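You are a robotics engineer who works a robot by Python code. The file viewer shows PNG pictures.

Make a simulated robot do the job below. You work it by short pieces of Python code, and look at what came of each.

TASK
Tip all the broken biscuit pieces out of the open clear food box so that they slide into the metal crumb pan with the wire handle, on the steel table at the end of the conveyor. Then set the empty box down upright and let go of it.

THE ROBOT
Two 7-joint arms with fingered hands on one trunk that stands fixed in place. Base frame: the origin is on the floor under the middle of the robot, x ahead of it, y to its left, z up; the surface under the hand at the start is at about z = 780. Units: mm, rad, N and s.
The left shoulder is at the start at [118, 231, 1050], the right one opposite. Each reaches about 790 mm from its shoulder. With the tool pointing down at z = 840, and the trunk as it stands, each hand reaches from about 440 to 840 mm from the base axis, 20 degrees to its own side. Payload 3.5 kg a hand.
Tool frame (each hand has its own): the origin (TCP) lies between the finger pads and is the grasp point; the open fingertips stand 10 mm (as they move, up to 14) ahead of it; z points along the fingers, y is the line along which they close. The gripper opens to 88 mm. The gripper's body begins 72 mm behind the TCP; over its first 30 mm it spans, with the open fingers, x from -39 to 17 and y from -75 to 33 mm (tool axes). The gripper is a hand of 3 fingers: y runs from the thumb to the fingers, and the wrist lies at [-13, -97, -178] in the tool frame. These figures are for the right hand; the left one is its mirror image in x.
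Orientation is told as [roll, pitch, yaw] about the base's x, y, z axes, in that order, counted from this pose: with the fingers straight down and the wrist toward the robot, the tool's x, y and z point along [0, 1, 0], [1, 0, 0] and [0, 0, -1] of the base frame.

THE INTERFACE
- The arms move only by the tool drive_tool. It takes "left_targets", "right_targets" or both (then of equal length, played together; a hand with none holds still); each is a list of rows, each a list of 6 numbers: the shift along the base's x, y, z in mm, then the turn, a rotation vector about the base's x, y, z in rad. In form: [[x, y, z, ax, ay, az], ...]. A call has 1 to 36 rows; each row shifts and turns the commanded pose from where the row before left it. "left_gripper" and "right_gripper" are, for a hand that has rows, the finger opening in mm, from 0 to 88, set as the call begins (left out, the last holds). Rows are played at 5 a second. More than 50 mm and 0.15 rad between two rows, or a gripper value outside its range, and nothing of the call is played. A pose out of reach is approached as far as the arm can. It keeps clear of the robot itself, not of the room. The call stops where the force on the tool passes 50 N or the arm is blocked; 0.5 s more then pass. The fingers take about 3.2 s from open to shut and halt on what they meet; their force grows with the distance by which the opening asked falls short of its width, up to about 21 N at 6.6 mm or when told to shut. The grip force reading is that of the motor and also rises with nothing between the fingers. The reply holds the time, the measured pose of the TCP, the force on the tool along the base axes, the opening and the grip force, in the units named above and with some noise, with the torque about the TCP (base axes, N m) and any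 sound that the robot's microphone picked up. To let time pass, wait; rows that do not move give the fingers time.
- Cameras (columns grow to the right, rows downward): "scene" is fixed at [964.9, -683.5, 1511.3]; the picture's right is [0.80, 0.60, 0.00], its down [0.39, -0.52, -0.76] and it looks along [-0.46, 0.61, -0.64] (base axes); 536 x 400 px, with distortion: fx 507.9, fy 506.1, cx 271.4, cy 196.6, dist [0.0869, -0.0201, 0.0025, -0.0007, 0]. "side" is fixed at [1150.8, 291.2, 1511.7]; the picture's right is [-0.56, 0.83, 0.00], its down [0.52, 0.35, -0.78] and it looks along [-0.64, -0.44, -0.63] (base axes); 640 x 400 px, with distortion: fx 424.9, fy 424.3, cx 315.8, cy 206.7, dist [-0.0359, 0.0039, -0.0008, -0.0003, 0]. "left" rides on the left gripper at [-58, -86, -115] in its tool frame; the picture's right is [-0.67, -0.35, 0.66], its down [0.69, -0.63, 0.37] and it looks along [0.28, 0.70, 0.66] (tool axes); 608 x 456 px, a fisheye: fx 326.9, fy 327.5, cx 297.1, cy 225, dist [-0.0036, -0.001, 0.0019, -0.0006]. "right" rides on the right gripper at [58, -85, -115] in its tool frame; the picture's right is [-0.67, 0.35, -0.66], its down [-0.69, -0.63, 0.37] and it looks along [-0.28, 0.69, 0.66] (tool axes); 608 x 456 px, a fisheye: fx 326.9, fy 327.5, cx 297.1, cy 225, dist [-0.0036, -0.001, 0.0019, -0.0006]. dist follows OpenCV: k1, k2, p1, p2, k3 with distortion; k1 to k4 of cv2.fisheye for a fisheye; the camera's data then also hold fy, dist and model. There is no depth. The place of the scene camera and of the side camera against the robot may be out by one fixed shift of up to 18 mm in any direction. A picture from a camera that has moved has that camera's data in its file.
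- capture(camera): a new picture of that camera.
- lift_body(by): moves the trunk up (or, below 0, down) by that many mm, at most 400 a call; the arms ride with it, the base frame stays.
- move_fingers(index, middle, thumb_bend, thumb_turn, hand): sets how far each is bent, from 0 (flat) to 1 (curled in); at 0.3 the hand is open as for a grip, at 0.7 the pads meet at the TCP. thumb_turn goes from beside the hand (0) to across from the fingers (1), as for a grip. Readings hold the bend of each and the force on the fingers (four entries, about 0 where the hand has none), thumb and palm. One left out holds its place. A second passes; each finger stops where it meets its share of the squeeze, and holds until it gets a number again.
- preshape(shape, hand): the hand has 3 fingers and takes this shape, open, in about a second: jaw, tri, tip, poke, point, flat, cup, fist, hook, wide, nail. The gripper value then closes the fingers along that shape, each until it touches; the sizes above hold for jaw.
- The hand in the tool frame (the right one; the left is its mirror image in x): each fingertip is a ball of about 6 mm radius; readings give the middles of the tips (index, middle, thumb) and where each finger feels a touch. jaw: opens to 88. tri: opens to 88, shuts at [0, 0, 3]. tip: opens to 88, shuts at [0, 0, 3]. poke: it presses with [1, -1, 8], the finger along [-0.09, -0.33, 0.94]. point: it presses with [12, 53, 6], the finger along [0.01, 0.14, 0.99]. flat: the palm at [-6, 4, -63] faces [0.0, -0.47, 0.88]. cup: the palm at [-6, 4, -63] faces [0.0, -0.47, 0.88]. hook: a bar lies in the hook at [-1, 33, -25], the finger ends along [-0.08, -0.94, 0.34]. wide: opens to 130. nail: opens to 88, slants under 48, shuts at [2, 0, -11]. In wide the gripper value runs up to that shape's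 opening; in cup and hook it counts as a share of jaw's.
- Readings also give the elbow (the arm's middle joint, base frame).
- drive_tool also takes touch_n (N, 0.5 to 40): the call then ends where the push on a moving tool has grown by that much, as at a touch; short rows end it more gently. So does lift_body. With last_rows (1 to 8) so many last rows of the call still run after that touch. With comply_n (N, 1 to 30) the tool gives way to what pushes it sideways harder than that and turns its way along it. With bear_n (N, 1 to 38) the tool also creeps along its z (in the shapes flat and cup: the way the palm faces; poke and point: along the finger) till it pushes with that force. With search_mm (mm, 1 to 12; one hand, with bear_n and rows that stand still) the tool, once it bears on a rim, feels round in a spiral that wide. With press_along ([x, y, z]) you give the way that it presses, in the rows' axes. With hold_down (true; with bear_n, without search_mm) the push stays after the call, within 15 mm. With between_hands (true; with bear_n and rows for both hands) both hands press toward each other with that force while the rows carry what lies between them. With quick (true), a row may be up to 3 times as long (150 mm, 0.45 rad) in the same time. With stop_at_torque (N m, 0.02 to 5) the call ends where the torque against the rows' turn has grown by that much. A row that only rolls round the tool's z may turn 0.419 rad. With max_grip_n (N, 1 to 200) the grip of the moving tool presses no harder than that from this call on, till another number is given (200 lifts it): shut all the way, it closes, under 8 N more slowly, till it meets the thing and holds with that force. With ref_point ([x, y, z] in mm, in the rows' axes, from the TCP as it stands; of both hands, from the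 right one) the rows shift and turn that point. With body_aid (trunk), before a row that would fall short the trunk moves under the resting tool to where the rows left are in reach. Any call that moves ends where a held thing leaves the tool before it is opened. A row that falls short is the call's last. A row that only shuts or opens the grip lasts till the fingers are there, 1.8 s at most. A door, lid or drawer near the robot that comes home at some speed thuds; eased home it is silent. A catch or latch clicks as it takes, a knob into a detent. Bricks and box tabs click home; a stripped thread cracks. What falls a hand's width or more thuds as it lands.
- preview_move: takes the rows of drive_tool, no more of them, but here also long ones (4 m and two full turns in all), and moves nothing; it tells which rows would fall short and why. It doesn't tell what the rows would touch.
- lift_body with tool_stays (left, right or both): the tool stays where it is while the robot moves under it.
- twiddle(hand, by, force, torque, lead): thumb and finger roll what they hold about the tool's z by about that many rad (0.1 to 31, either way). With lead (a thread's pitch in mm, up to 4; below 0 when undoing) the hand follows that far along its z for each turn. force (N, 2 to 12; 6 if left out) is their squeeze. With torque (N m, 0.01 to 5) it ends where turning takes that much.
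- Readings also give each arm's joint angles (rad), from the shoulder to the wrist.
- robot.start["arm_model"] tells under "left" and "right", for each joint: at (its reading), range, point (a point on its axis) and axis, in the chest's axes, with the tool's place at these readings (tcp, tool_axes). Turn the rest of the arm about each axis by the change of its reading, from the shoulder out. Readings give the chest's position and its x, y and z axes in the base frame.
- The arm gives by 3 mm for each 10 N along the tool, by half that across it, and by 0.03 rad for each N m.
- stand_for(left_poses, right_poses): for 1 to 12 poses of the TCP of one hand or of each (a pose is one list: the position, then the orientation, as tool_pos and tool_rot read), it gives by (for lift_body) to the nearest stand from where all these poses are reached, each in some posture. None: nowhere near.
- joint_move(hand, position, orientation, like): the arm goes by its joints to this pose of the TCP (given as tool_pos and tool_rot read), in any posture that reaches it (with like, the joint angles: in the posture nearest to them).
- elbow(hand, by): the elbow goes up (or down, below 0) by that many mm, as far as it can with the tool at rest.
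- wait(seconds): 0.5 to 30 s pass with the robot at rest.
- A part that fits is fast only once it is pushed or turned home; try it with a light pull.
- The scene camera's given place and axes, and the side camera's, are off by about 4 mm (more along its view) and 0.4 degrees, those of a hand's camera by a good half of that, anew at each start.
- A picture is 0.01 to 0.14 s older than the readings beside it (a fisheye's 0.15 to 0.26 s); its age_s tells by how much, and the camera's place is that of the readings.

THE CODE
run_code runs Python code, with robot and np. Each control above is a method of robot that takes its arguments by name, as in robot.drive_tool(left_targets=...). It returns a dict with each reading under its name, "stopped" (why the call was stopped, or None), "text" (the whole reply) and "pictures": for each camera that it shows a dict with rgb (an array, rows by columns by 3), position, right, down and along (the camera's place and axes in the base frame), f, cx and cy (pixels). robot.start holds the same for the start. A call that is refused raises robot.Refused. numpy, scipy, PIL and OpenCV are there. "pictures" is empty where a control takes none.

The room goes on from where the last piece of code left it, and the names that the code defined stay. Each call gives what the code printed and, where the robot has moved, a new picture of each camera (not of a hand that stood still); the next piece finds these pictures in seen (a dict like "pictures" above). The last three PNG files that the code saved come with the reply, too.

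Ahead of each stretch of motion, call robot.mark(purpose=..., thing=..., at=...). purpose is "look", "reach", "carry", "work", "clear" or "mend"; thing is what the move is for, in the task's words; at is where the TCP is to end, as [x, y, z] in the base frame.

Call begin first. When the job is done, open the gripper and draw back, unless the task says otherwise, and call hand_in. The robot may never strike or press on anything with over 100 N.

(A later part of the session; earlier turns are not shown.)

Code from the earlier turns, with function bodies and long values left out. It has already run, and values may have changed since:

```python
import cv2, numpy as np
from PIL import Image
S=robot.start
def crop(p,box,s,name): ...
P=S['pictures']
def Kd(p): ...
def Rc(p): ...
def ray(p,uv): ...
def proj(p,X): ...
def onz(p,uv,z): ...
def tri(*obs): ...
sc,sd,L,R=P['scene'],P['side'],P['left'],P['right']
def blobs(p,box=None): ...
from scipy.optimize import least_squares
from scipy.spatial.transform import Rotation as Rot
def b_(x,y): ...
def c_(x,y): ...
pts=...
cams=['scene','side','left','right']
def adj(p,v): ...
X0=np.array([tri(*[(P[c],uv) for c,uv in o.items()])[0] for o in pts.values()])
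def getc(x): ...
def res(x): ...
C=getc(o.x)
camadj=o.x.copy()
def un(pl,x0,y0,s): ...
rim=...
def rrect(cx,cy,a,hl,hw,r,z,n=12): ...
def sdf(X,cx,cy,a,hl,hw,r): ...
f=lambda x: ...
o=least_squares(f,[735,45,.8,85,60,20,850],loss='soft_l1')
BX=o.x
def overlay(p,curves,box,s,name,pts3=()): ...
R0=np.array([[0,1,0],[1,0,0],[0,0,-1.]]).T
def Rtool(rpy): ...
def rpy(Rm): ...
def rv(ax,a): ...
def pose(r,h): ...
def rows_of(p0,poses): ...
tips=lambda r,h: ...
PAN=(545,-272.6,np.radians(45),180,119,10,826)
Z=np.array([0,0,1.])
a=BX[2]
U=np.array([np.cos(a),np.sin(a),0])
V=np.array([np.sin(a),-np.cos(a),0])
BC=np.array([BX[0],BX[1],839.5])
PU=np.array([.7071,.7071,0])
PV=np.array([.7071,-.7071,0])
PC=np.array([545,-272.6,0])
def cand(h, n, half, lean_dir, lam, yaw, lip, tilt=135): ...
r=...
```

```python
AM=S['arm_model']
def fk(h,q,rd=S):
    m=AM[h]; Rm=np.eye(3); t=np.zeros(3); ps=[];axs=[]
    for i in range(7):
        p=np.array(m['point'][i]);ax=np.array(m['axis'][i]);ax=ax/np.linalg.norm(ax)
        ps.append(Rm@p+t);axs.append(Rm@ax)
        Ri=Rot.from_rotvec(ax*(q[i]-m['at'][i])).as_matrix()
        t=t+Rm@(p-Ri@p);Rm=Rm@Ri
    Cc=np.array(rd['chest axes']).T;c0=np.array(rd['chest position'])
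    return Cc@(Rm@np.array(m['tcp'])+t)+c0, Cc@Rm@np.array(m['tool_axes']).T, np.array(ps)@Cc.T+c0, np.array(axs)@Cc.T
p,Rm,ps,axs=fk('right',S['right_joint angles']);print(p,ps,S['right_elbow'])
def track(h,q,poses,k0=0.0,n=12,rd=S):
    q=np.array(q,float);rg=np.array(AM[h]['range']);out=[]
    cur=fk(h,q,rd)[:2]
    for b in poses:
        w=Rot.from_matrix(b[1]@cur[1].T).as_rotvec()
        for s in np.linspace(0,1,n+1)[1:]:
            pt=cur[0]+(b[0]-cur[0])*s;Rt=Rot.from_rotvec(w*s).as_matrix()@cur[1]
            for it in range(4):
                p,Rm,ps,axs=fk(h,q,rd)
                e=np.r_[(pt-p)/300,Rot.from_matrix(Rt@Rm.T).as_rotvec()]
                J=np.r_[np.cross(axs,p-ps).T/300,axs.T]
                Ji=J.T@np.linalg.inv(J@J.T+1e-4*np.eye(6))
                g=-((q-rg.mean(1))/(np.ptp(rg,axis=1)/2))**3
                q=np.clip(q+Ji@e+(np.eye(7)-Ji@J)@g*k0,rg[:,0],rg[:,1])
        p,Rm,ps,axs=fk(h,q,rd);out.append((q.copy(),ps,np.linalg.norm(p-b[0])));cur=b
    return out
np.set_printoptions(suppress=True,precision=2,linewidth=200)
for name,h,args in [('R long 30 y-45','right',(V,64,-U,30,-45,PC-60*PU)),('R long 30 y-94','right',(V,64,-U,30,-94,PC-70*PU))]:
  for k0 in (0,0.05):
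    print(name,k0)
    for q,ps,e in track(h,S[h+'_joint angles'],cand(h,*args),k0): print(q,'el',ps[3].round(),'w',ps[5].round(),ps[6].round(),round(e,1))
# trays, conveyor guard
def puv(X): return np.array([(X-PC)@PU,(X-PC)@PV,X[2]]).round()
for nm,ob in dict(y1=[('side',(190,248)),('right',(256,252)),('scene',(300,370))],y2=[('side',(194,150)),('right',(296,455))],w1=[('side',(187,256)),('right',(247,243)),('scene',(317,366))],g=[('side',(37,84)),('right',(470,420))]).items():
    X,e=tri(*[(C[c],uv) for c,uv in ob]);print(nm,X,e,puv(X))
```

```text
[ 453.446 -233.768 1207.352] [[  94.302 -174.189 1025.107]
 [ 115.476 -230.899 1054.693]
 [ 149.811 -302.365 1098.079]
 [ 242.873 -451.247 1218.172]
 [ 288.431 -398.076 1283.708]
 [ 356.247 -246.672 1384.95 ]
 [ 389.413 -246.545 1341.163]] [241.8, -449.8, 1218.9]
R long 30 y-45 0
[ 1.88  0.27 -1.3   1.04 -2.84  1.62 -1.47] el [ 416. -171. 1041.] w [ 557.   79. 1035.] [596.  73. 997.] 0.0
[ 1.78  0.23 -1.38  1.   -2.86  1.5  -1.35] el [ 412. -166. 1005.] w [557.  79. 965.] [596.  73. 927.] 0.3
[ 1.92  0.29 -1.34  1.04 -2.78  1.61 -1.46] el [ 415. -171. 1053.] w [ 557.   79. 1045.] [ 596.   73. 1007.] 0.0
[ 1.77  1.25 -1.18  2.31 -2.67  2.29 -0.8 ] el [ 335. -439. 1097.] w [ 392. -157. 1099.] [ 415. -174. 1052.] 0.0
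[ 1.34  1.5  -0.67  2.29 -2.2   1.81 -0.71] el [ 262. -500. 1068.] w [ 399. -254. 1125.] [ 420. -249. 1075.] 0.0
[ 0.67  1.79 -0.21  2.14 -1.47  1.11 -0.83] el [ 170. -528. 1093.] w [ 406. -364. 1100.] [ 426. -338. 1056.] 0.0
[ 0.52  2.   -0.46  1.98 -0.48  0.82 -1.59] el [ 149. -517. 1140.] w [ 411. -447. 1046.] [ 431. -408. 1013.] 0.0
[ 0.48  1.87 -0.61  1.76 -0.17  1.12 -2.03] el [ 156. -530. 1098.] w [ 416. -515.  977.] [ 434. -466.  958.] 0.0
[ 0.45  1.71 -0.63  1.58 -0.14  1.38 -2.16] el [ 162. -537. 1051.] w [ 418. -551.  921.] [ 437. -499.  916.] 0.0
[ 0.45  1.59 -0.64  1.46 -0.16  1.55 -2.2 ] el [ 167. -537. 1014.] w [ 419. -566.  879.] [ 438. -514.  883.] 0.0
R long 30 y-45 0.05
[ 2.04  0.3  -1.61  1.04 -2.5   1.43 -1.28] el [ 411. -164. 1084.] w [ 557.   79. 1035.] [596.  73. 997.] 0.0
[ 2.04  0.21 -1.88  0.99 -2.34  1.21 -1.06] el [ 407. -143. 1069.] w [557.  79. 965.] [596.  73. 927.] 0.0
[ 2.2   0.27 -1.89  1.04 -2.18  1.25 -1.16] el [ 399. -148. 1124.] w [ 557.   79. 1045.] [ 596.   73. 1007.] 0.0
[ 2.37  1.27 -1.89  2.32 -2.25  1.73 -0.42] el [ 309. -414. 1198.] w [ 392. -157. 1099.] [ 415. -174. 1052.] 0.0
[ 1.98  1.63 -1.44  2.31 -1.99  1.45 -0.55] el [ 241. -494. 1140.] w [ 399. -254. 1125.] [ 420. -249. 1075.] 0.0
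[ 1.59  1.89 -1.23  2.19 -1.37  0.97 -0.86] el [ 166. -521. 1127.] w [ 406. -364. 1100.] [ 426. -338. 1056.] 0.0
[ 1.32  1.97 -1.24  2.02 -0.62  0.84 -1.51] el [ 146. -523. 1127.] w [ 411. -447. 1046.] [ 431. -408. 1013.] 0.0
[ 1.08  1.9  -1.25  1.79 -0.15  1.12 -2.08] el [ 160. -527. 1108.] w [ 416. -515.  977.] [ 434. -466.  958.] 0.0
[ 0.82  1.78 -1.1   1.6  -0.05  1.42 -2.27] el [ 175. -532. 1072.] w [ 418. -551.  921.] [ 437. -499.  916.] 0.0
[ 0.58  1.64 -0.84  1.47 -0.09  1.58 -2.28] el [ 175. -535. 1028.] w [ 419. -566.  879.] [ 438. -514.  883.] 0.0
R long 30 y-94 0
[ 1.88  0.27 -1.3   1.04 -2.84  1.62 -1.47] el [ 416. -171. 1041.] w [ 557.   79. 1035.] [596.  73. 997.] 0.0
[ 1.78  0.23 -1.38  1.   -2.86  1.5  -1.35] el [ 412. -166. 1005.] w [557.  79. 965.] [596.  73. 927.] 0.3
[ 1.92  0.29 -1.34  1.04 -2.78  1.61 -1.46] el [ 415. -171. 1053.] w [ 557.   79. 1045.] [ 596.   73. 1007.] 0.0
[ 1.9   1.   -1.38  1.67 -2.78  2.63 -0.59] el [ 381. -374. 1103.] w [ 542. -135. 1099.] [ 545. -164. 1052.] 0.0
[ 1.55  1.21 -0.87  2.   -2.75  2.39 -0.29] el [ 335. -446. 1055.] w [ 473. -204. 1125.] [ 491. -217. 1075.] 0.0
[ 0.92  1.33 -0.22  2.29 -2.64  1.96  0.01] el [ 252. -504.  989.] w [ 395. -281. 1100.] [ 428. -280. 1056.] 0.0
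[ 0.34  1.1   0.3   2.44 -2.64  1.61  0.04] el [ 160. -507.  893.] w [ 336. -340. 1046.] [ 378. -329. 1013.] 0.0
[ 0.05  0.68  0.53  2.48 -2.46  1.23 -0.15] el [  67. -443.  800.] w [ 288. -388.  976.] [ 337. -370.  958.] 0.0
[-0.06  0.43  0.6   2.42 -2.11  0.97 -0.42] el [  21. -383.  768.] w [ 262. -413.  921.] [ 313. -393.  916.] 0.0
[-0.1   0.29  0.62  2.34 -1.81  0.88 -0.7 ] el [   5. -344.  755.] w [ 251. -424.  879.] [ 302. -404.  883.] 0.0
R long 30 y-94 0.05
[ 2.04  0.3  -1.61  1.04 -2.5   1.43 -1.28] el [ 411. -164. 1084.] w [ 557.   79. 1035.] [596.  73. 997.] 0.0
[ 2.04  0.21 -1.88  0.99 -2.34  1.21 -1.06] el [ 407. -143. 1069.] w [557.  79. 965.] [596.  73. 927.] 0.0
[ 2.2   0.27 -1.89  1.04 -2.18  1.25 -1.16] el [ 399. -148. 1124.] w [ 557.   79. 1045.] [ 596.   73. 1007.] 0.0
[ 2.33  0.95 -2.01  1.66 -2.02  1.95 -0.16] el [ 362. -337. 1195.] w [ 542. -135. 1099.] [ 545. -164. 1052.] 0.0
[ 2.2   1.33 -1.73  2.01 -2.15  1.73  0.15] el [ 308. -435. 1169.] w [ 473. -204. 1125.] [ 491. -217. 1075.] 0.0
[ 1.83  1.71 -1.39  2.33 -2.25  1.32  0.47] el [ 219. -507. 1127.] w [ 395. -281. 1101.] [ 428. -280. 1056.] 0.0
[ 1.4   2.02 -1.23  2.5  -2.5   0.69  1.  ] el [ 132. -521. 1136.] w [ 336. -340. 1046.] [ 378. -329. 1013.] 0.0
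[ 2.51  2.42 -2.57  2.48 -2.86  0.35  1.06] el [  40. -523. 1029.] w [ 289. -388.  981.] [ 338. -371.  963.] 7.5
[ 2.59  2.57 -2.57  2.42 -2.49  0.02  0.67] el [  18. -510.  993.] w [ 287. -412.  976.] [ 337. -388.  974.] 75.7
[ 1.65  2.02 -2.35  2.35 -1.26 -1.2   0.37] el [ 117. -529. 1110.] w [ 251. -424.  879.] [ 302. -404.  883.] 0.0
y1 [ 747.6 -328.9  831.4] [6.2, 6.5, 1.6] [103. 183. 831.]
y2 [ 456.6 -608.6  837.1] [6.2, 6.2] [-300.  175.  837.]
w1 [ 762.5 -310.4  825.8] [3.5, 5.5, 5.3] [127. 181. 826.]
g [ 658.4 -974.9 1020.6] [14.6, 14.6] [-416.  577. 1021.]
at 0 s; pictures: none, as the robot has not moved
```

```python
bot={'side':un([(215,292),(300,272),(410,247),(160,320),(560,380),(610,510),(400,778),(520,745),(620,715),(300,790)],275,270,7),
'scene':un([(262,320),(372,304),(480,285),(400,603),(550,580),(700,558),(175,470),(215,560),(700,375)],340,180,7),
'left':un([(855,400),(858,550),(600,728),(400,750),(720,712),(300,520),(480,340),(720,290)],315,110,7),
'right':un([(200,755),(300,758),(400,762)],65,55,7)}
f=lambda x:[sdf(onz(C[c],uv,782),BX[0],BX[1],BX[2],*x) for c in bot for uv in bot[c]]
o=least_squares(f,[80,55,18],loss='soft_l1');print(o.x,o.fun.round(1))
from scipy.spatial.transform import Slerp
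Rg=rv(np.cross(Z,-V),np.radians(8))@rv(np.cross(Z,-U),np.radians(35))@np.c_[np.cross(V,-Z),V,-Z]
G=BC-59.5*V-24*Z
up=rv(np.cross(Z,-V),np.radians(8))@Z
PRE=G+58*up
def bez(cp,t):
    cp=[np.array(c,float) for c in cp]
    while len(cp)>1: cp=[a+(b-a)*t for a,b in zip(cp[:-1],cp[1:])]
    return cp[0]
ease=lambda t:t*t*(3-2*t)
def slerp(A,B,t): return Rot.from_rotvec(Rot.from_matrix(B@A.T).as_rotvec()*t).as_matrix()@A
p0=pose(S,'right');n=22
reach=[(bez([p0[0],[560,-170,1030],PRE+[-20,-90,35],PRE],ease(t)),slerp(p0[1],Rg,ease(t))) for t in np.arange(1,n+1)/n]
rw=np.array(rows_of(p0,reach));print(np.linalg.norm(rw[:,:3],axis=1).max(),np.linalg.norm(rw[:,3:],axis=1).max())
LT=np.array(tips(S,'left'))
def segd(p,a,b):
    t=np.clip((p-a)@(b-a)/((b-a)@(b-a)),0,1);return np.linalg.norm(p-a-t*(b-a))
for k0 in (0,.1):
    print([round(min(segd(t,ps[i],ps[i+1]) for t in LT for i in (3,4,5))) for q,ps,e in track('right',S['right_joint angles'],reach,k0,n=2)])
print([round(min(np.linalg.norm(p+Rm@[58,-85,-115]-t) for t in LT)) for p,Rm in reach])
print(G,PRE,rpy(Rg))
print(robot.preview_move(right_targets=rows_of(p0,reach+[(G,Rg)]))['text'])
l0=BC+64*V
for yaw in (-45,-55,-65):
    ps=reach[3::4]+[reach[-1],(G,Rg),(G+50*Z,Rg)]
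    lip=PC-75*PU-10*PV
    for t,zl,s in ((5,920,.4),(20,910,.8),(45,880,1),(70,850,1),(90,835,1),(110,812,1),(125,812,1),(135,812,1),(145,815,1)):
        M=rv(Z,np.radians(yaw*s))@rv(np.cross(Z,V),np.radians(t)); l=l0+(lip-l0)*s
        ps.append((np.array([l[0],l[1],zl])+M@(G-l0),M@Rg))
    print(yaw,robot.preview_move(right_targets=rows_of(p0,ps))['text'])
    for q,pp,e in track('right',S['right_joint angles'],ps,0.02,n=6)[-9:]: print(q,'el',pp[3].round(),'w',puv(pp[5]),round(e,1))
```

```text
[79.71 56.44 19.92] [-0.9 -0.3  0.3 -0.9 -0.3 -0.6  1.7  0.9 -0.3  1.5  2.   2.   3.4 -2.3 -2.2 -1.8 -0.4  0.8  1.1  0.3  0.6 -0.1 -1.1 -0.2 -4.9  2.7  1.4 -0.2 -0.9 -1.4]
39.611908677096224 0.061856387836453294
[422, 415, 402, 386, 367, 345, 321, 292, 262, 232, 205, 179, 153, 131, 115, 105, 101, 101, 103, 105, 106, 107]
[422, 415, 402, 386, 367, 345, 321, 292, 262, 232, 205, 179, 153, 131, 115, 105, 101, 101, 101, 101, 100, 100]
[355, 347, 334, 316, 295, 272, 247, 220, 188, 157, 129, 107, 95, 92, 98, 109, 118, 127, 134, 139, 142, 143]
[696.09  89.61 815.5 ] [690.03  94.93 872.94] [ 0.61 -0.14 -0.72]
every row is in reach
right fingertips at the last pose, as now bent (base frame): [[734.0, 62.0, 827.0], [728.0, 52.0, 818.0], [657.0, 123.0, 811.0]]
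-45 every row is in reach
right fingertips at the last pose, as now bent (base frame): [[492.0, -370.0, 874.0], [480.0, -364.0, 880.0], [491.0, -441.0, 943.0]]
[ 2.33  0.57 -1.93  1.76 -2.48  1.68 -0.66] el [ 390. -224. 1183.] w [ 140. -269. 1040.] 0.0
[ 2.38  1.01 -1.88  2.23 -2.37  1.78 -0.4 ] el [ 348. -348. 1209.] w [  21. -234. 1085.] 0.0
[ 2.23  1.6  -1.69  2.44 -2.16  1.54 -0.38] el [ 243. -483. 1163.] w [ -95. -158. 1119.] 0.0
[ 2.01  1.94 -1.6   2.34 -1.68  1.04 -0.6 ] el [ 154. -521. 1132.] w [-167.  -75. 1108.] 0.0
[ 1.88  2.07 -1.69  2.18 -1.02  0.81 -1.13] el [ 115. -525. 1125.] w [-225.   -9. 1074.] 0.0
[ 1.8   2.03 -1.91  1.95 -0.33  0.93 -1.85] el [ 123. -527. 1119.] w [-275.   48. 1002.] 0.0
[ 1.64  1.93 -1.95  1.76 -0.03  1.23 -2.23] el [ 150. -527. 1112.] w [-304.   80.  950.] 0.0
[ 1.44  1.84 -1.89  1.64  0.07  1.48 -2.4 ] el [ 174. -527. 1098.] w [-317.   96.  910.] 0.0
[ 1.25  1.74 -1.79  1.52  0.11  1.71 -2.51] el [ 192. -527. 1073.] w [-326.  106.  870.] 0.0
-55 every row is in reach
right fingertips at the last pose, as now bent (base frame): [[482.0, -371.0, 874.0], [472.0, -363.0, 880.0], [470.0, -441.0, 943.0]]
[ 2.33  0.51 -1.93  1.68 -2.45  1.71 -0.67] el [ 391. -209. 1179.] w [ 158. -272. 1040.] 0.0
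[ 2.38  0.93 -1.89  2.1  -2.32  1.84 -0.37] el [ 359. -326. 1208.] w [  51. -231. 1085.] 0.0
[ 2.24  1.5  -1.71  2.37 -2.2   1.63 -0.23] el [ 267. -466. 1170.] w [ -69. -159. 1119.] 0.0
[ 2.    1.89 -1.58  2.37 -1.85  1.09 -0.3 ] el [ 168. -519. 1134.] w [-155.  -90. 1108.] 0.0
[ 1.87  2.1  -1.66  2.28 -1.23  0.69 -0.72] el [ 106. -525. 1126.] w [-223.  -35. 1074.] 0.0
[ 1.96  2.14 -2.05  2.1  -0.36  0.67 -1.63] el [  93. -527. 1112.] w [-282.   12. 1002.] 0.0
[ 1.93  2.07 -2.23  1.93  0.07  0.97 -2.16] el [ 111. -529. 1110.] w [-316.   39.  950.] 0.0
[ 1.73  1.95 -2.21  1.82  0.26  1.25 -2.44] el [ 141. -528. 1110.] w [-332.   52.  910.] 0.0
[ 1.49  1.84 -2.11  1.72  0.33  1.55 -2.62] el [ 170. -528. 1096.] w [-342.   60.  870.] 0.0
-65 every row is in reach
right fingertips at the last pose, as now bent (base frame): [[473.0, -370.0, 874.0], [464.0, -361.0, 880.0], [449.0, -437.0, 943.0]]
[ 2.32  0.46 -1.94  1.59 -2.41  1.75 -0.68] el [ 391. -194. 1174.] w [ 175. -274. 1040.] 0.0
[ 2.37  0.86 -1.9   1.97 -2.27  1.89 -0.35] el [ 367. -306. 1206.] w [  81. -224. 1085.] 0.0
[ 2.26  1.41 -1.73  2.28 -2.22  1.71 -0.1 ] el [ 288. -449. 1176.] w [ -43. -156. 1119.] 0.0
[ 2.01  1.83 -1.56  2.39 -2.01  1.18 -0.04] el [ 186. -514. 1136.] w [-140. -103. 1108.] 0.0
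[ 1.84  2.1  -1.61  2.37 -1.56  0.64 -0.24] el [ 105. -524. 1128.] w [-216.  -61. 1074.] 0.0
[ 2.1   2.23 -2.16  2.24 -0.57  0.43 -1.25] el [  66. -526. 1096.] w [-283.  -24. 1002.] 0.0
[ 2.39  2.33 -2.54  2.08 -0.21  0.65 -1.76] el [  50. -526. 1055.] w [-321.   -3.  950.] 0.0
[ 2.33  2.24 -2.57  1.98  0.18  0.89 -2.22] el [  70. -530. 1073.] w [-330.   16.  938.] 41.1
[ 1.86  1.94 -2.52  1.89  0.52  1.38 -2.72] el [ 142. -529. 1106.] w [-351.   13.  870.] 0.0
at 0 s; pictures: scene, side
```

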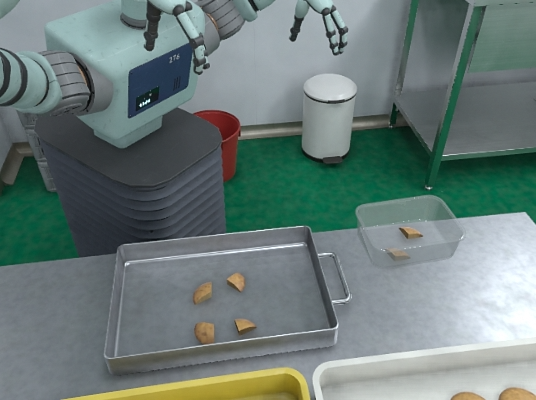

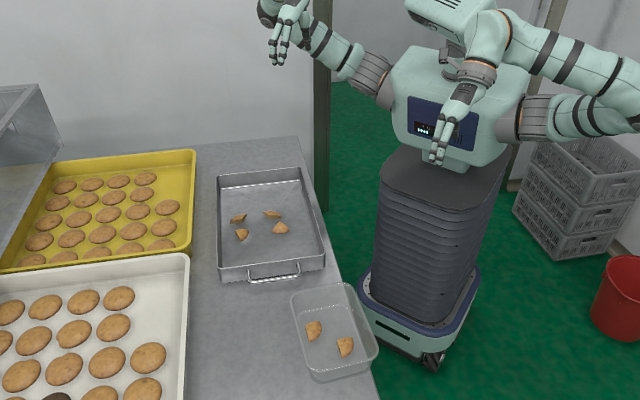

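```python
robot.mark(purpose="reach",thing="open clear food box",at=[float(x) for x in G])
r=robot.drive_tool(right_targets=rows_of(p0,reach),right_gripper=38)
cmd=reach[-1]
print(r['text'])
def cap():
    o={}
    for i,c in enumerate(cams):
        p=robot.capture(camera=c)['pictures'][c]
        if i<3:
            v=camadj[6*i:6*i+6].copy()
            if i<2: v[:3]+=camadj[24:27]
            p=adj(p,v)
        o[c]=p
    return o
Q=cap()
cur=[rrect(*BX),rrect(BX[0],BX[1],BX[2],79.7,56.4,20,782)]
overlay(Q['right'],cur,(0,0,608,456),2,'a.png',tips(r,'right'))
overlay(Q['scene'],cur[:0],(300,110,490,280),5,'b.png',tips(r,'right'))
overlay(Q['side'],cur[:0],(275,220,455,395),5,'c.png',tips(r,'right'))
```

```text
time_s: 5.6
left_tool_pos: [468.3, 112.1, 1103.1]
left_tool_rot: [-0.002, 0.002, 0.002]
left_force: [0.6, 0.8, -0.2]
left_moment: [0.01, -0.03, 0.02]
left_gripper_width: 87.6
left_grip_force: 0.0
left_shape: jaw
left_bend: [0.3, 0.3, 0.3, 0.97]
left_finger forces: [0.0, 0.0, 0.0, 0.0, 0.0, 0.0]
left_fingertips: [[-5.1, 49.4, 1.9], [9.0, 49.7, 3.6], [-0.1, -49.8, -0.2]]
left_joint angles: [2.327, 1.203, -1.189, 2.039, 2.323, -2.051, 2.059]
left_elbow: [315.7, 397.8, 1207.5]
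right_tool_pos: [687.5, 95.0, 876.8]
right_tool_rot: [0.608, -0.145, -0.715]
right_force: [-0.4, 1.0, -0.6]
right_moment: [-0.02, -0.02, 0.01]
right_gripper_width: 38.3
right_grip_force: 0.0
right_shape: jaw
right_bend: [0.53, 0.53, 0.51, 1.0]
right_finger forces: [0.0, 0.1, 0.0, 0.0, 0.0, 0.1]
right_fingertips: [[5.7, 26.0, 2.8], [-8.7, 25.3, 2.7], [0.0, -25.5, 1.6]]
right_joint angles: [2.155, 0.284, -1.866, 1.22, -2.543, 1.365, -0.944]
right_elbow: [404.9, -154.4, 1110.7]
right joints allow a turn about the tool's z of: [0.698, -0.698]
trunk travel left (down, up): [-121.0, 333.0]
chest position: [61.7, 0.3, 1034.2]
chest axes: [[0.9567, -0.0003, -0.2911], [0.0, 1.0, -0.001], [0.2911, 0.001, 0.9567]]
at 6 s; pictures: scene, right, side, a.png, b.png, c.png
```

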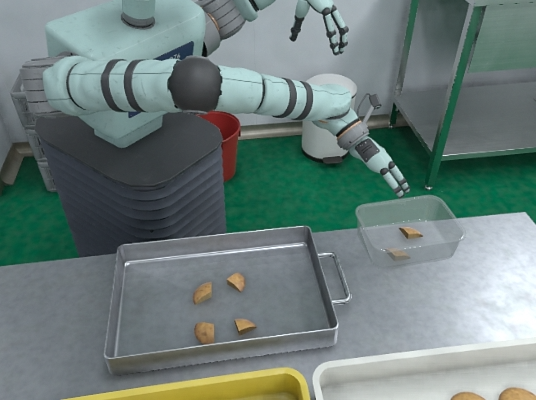

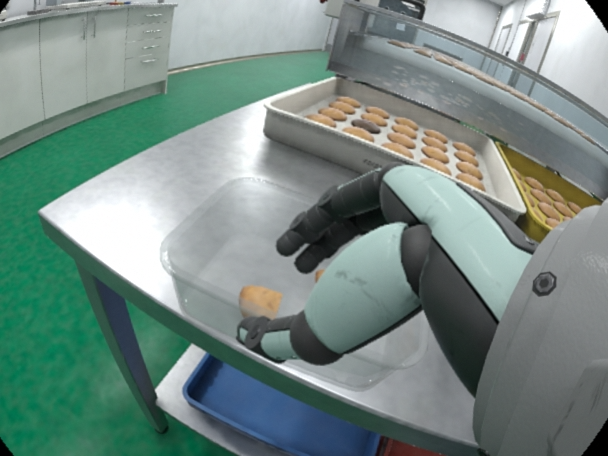

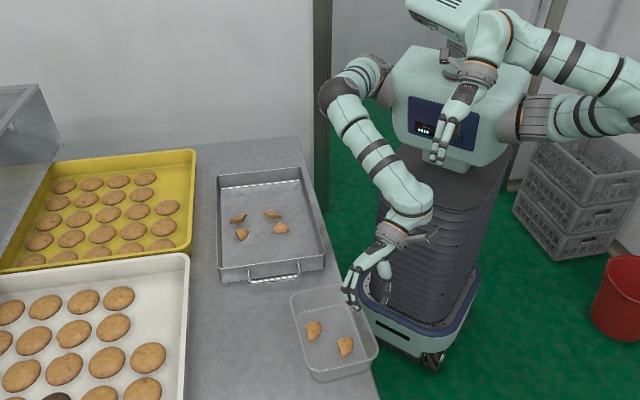

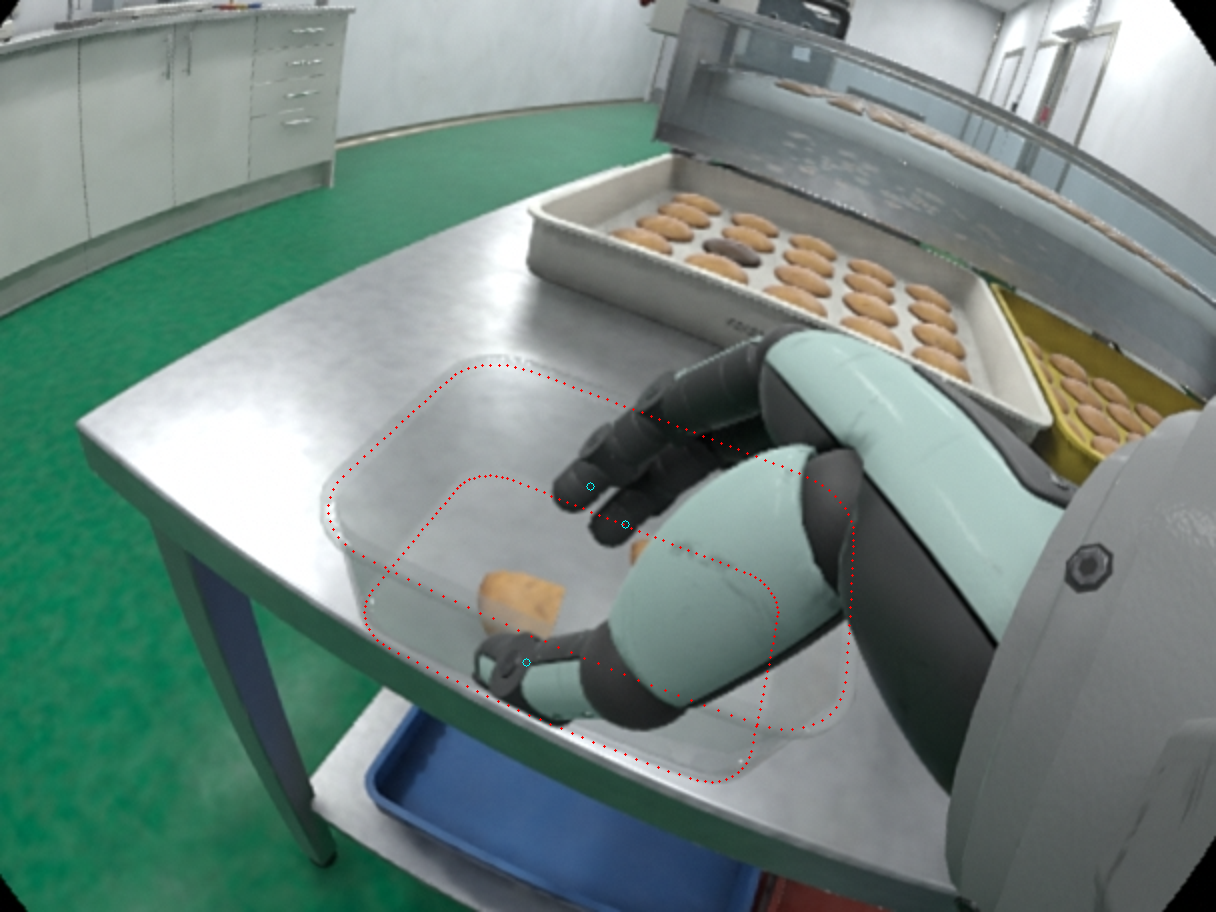

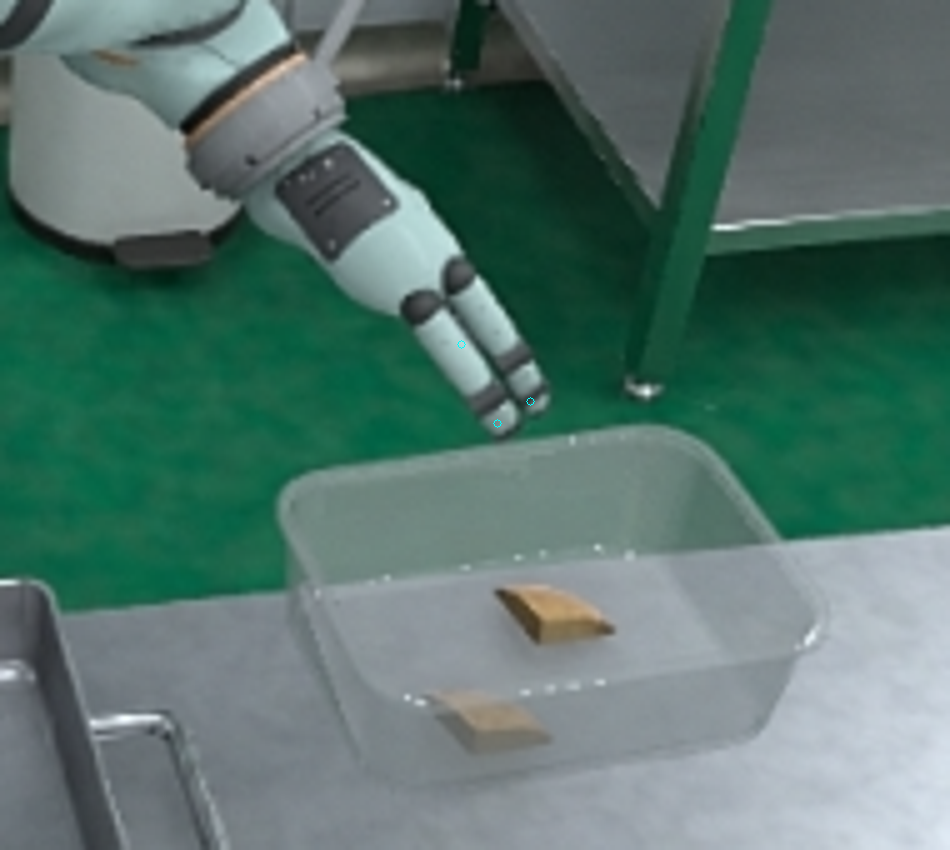

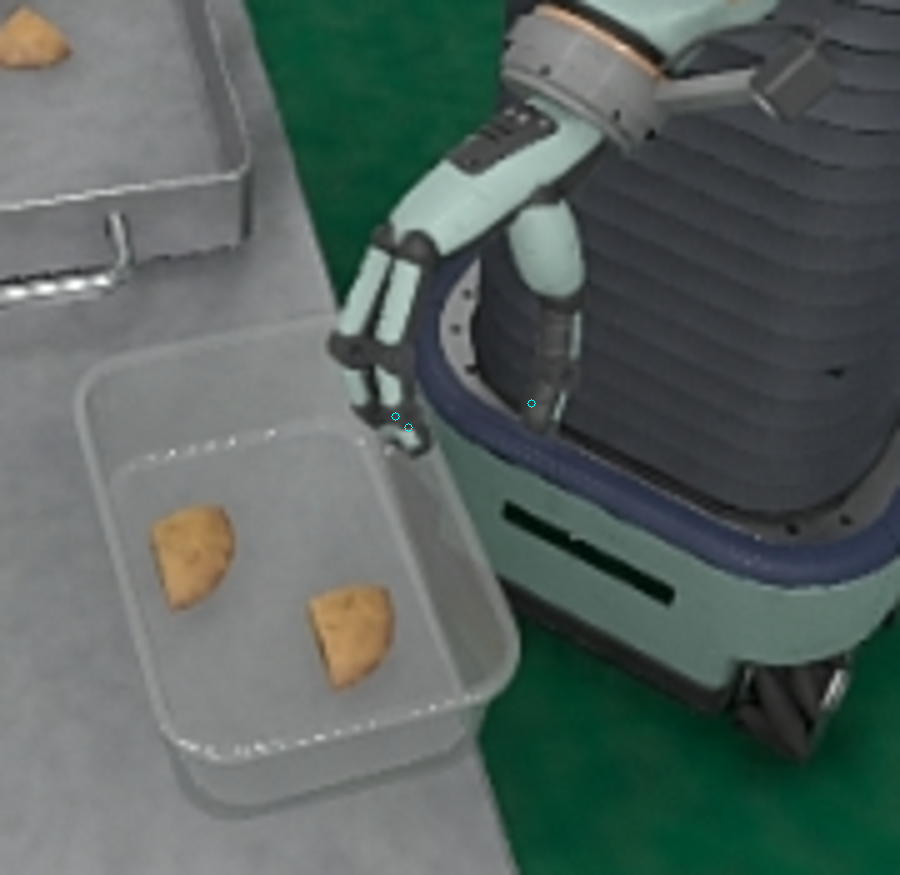

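```python
p1=pose(r,'right');n=7
d=G-p1[0]
rows=[[float(x) for x in d*(ease((i+1)/n)-ease(i/n))]+[0,0,0] for i in range(n)]
r=robot.drive_tool(right_targets=rows,right_gripper=28)
def show(r):
    print(r['stopped'],{k:v for k,v in r.items() if not k.startswith(('left','chest','trunk')) and k not in('text','pictures','stopped')})
show(r)
if r['stopped'] is None and np.linalg.norm(r['right_force'])<4 and max(r['right_finger forces'])<1:
    r=robot.drive_tool(right_targets=[[0]*6],right_gripper=0)
    show(r)
Q=cap()
overlay(Q['right'],cur,(0,0,608,456),2,'a.png')
overlay(Q['scene'],cur[:1],(300,130,490,290),5,'b.png')
overlay(Q['side'],cur[:1],(275,230,455,395),5,'c.png')
```

```text
None {'time_s': 7.3, 'right_tool_pos': [695.7, 89.9, 813.7], 'right_tool_rot': [0.606, -0.145, -0.715], 'right_force': [0.4, 0.2, 0.1], 'right_moment': [0.0, -0.02, -0.02], 'right_gripper_width': 26.5, 'right_grip_force': 0.1, 'right_shape': 'jaw', 'right_bend': [0.57, 0.57, 0.58, 1.0], 'right_finger forces': [0.0, 0.0, 0.1, 0.1, 0.1, 0.1], 'right_fingertips': [[5.1, 19.6, 2.8], [-8.9, 19.8, 3.8], [-0.6, -20.7, 3.1]], 'right_joint angles': [2.077, 0.215, -1.969, 1.136, -2.553, 1.258, -0.827], 'right_elbow': [407.2, -142.4, 1076.3], "right joints allow a turn about the tool's z of": [0.698, -0.524]}
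None {'time_s': 9.0, 'right_tool_pos': [695.2, 89.8, 813.7], 'right_tool_rot': [0.606, -0.145, -0.715], 'right_force': [-0.1, 0.2, -0.7], 'right_mean force': [-0.12, -0.18, 0.03], 'right_moment': [0.01, -0.03, -0.04], 'right_gripper_width': 0.0, 'right_grip_force': 21.3, 'right_shape': 'jaw', 'right_bend': [0.7, 0.7, 0.7, 1.0], 'right_finger forces': [12.9, 7.1, 0.0, 0.0, 19.9, 0.0], 'right_fingertips': [[6.2, 3.6, 2.1], [-8.1, 5.2, 3.5], [1.2, -4.6, 2.2]], 'right_touch': [[6.0, 0.9, 2.9], [-7.9, 1.8, 3.2], [1.3, -1.7, 1.6]], 'right_joint angles': [2.077, 0.215, -1.969, 1.14, -2.553, 1.26, -0.827], 'right_elbow': [407.2, -142.4, 1076.3], "right joints allow a turn about the tool's z of": [0.698, -0.524]}
at 9 s; pictures: scene, right, side, a.png, b.png, c.png
```

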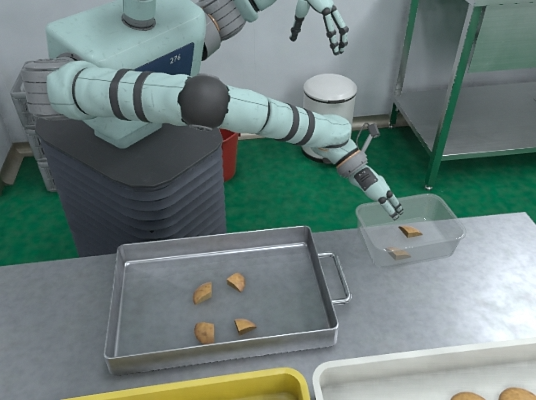

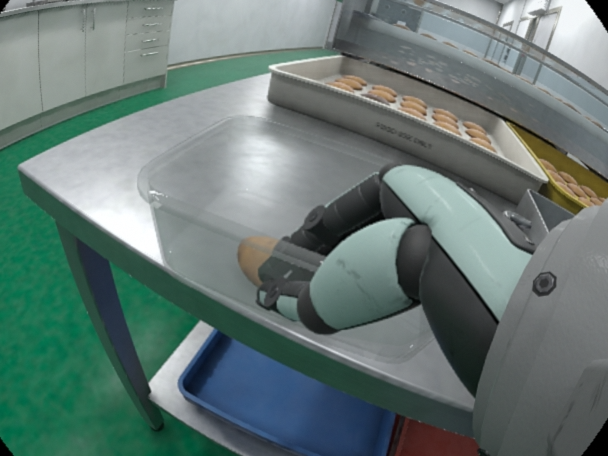

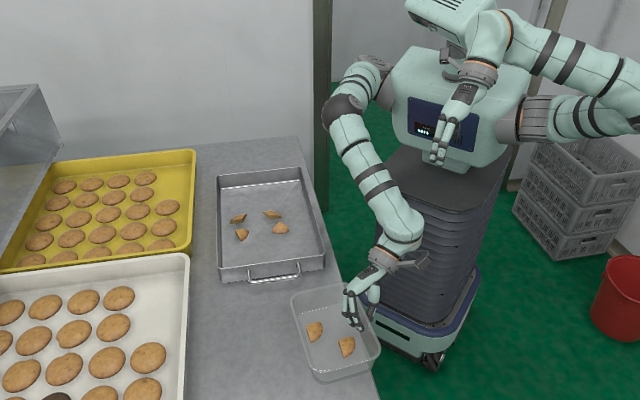

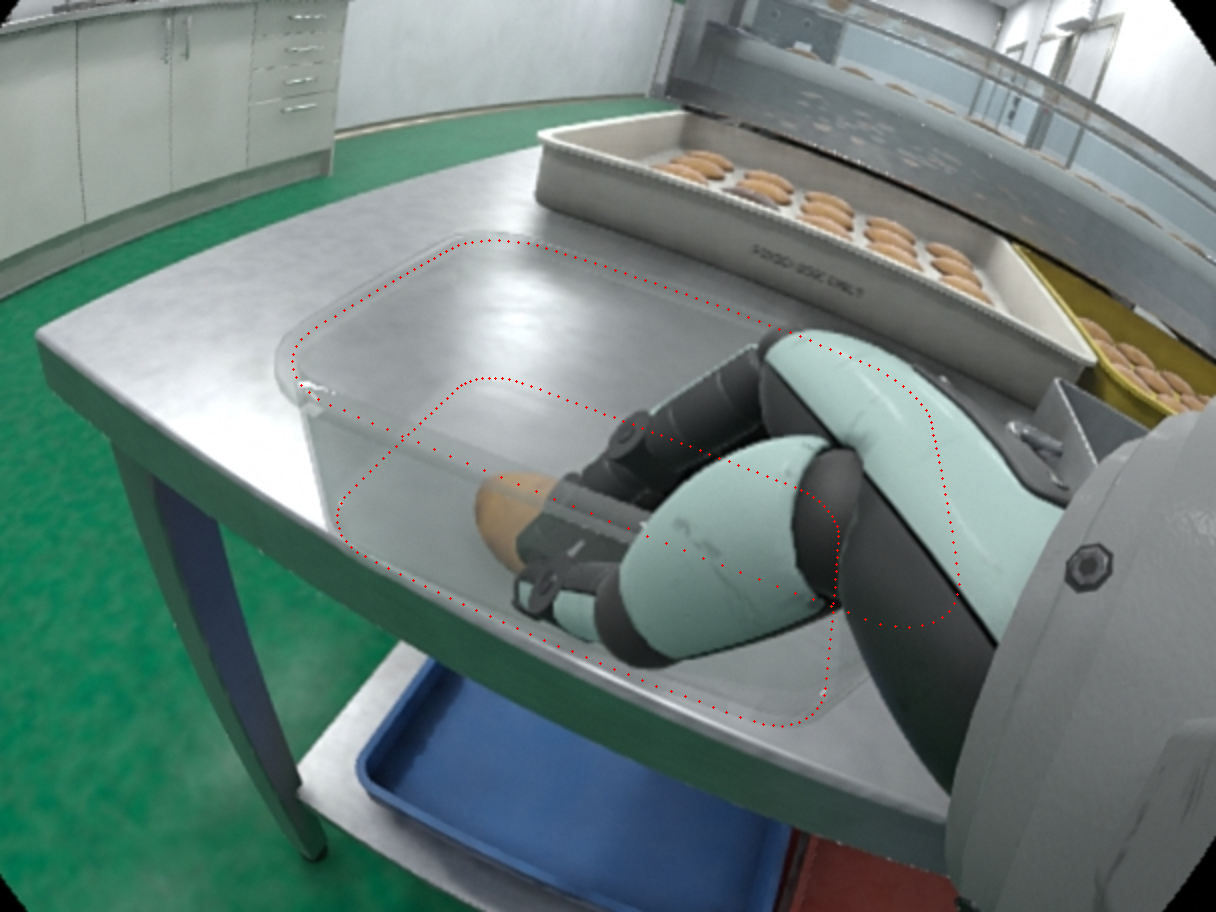

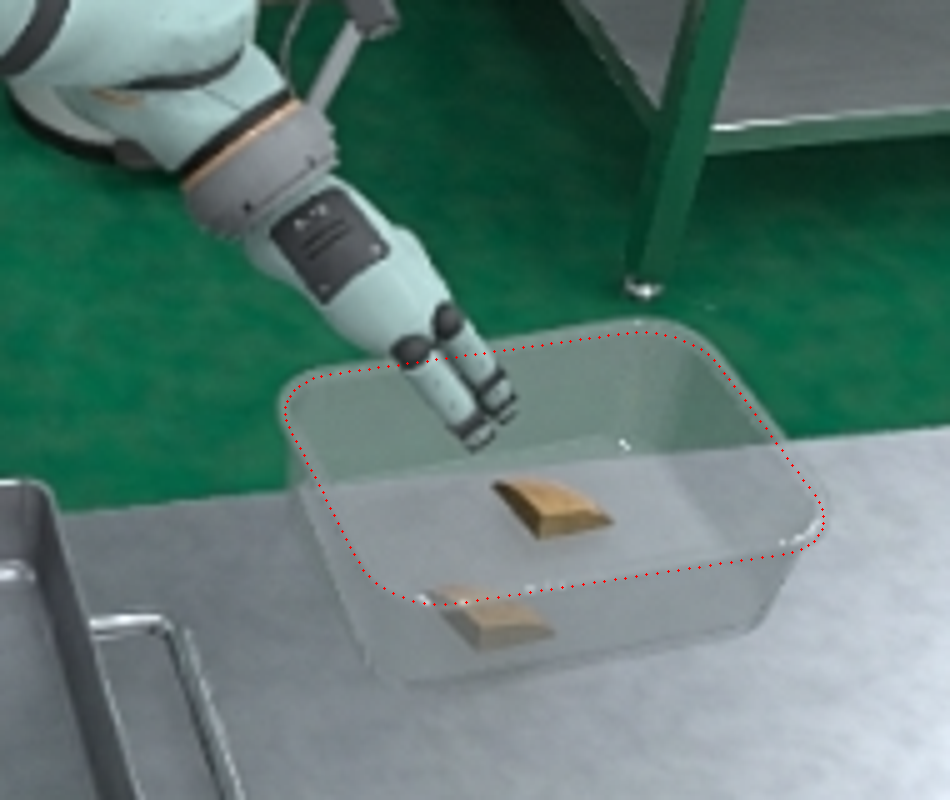

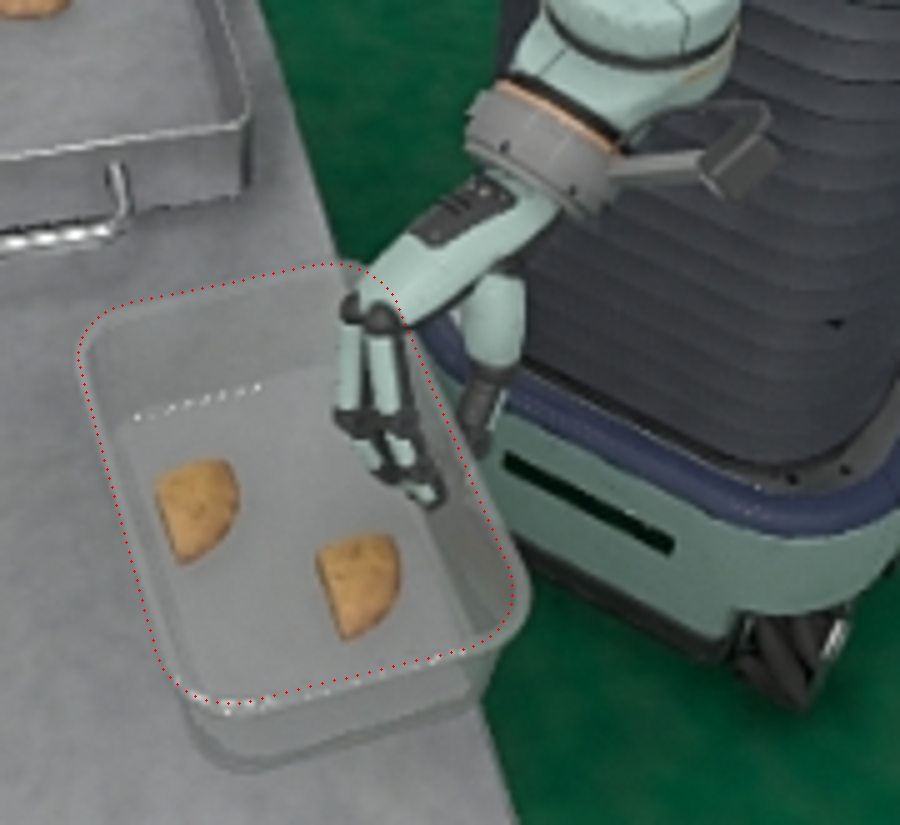

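```python
grasp=pose(r,'right'); rgrasp=r; Qg=Q
lipT=PC-75*PU-8*PV
robot.mark(purpose="carry",thing="open clear food box",at=[505.,-235.,900.])
n=7
lift=[(grasp[0]+bez([[0,0,0],[0,0,45],[-10,-25,80]],ease(t)),grasp[1]) for t in np.arange(1,n+1)/n]
r=robot.drive_tool(right_targets=rows_of(grasp,lift));show(r)
def moved(r,X):
    p,Rm=pose(r,'right') if isinstance(r,dict) else r
    return (X-grasp[0])@(Rm@grasp[1].T).T+p
sh=np.array([-1,3,1.])
cur2=[c+sh for c in cur]
Q=cap();cc=[moved(r,c) for c in cur2]
overlay(Q['right'],cc,(0,0,608,456),2,'a.png')
overlay(Q['scene'],cc,(300,110,490,270),5,'b.png')
overlay(Q['side'],cc,(265,200,445,365),5,'c.png')
```

```text
None {'time_s': 10.9, 'right_tool_pos': [686.5, 66.2, 895.2], 'right_tool_rot': [0.607, -0.143, -0.716], 'right_force': [0.1, -0.7, -0.6], 'right_moment': [0.03, 0.02, 0.02], 'right_gripper_width': 0.0, 'right_grip_force': 21.3, 'right_shape': 'jaw', 'right_bend': [0.7, 0.71, 0.7, 1.0], 'right_finger forces': [13.9, 6.3, 0.0, 0.1, 20.0, 0.0], 'right_fingertips': [[5.7, 6.7, 4.7], [-8.0, 4.2, 2.6], [2.0, -5.3, 1.9]], 'right_touch': [[5.0, 3.7, 2.9], [-7.0, -0.2, 2.5], [1.4, -1.4, 3.2]], 'right_joint angles': [2.241, 0.386, -1.937, 1.353, -2.478, 1.314, -0.888], 'right_elbow': [402.0, -178.6, 1142.1], "right joints allow a turn about the tool's z of": [1.047, -0.698]}
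at 11 s; pictures: scene, right, side, a.png, b.png, c.png
```

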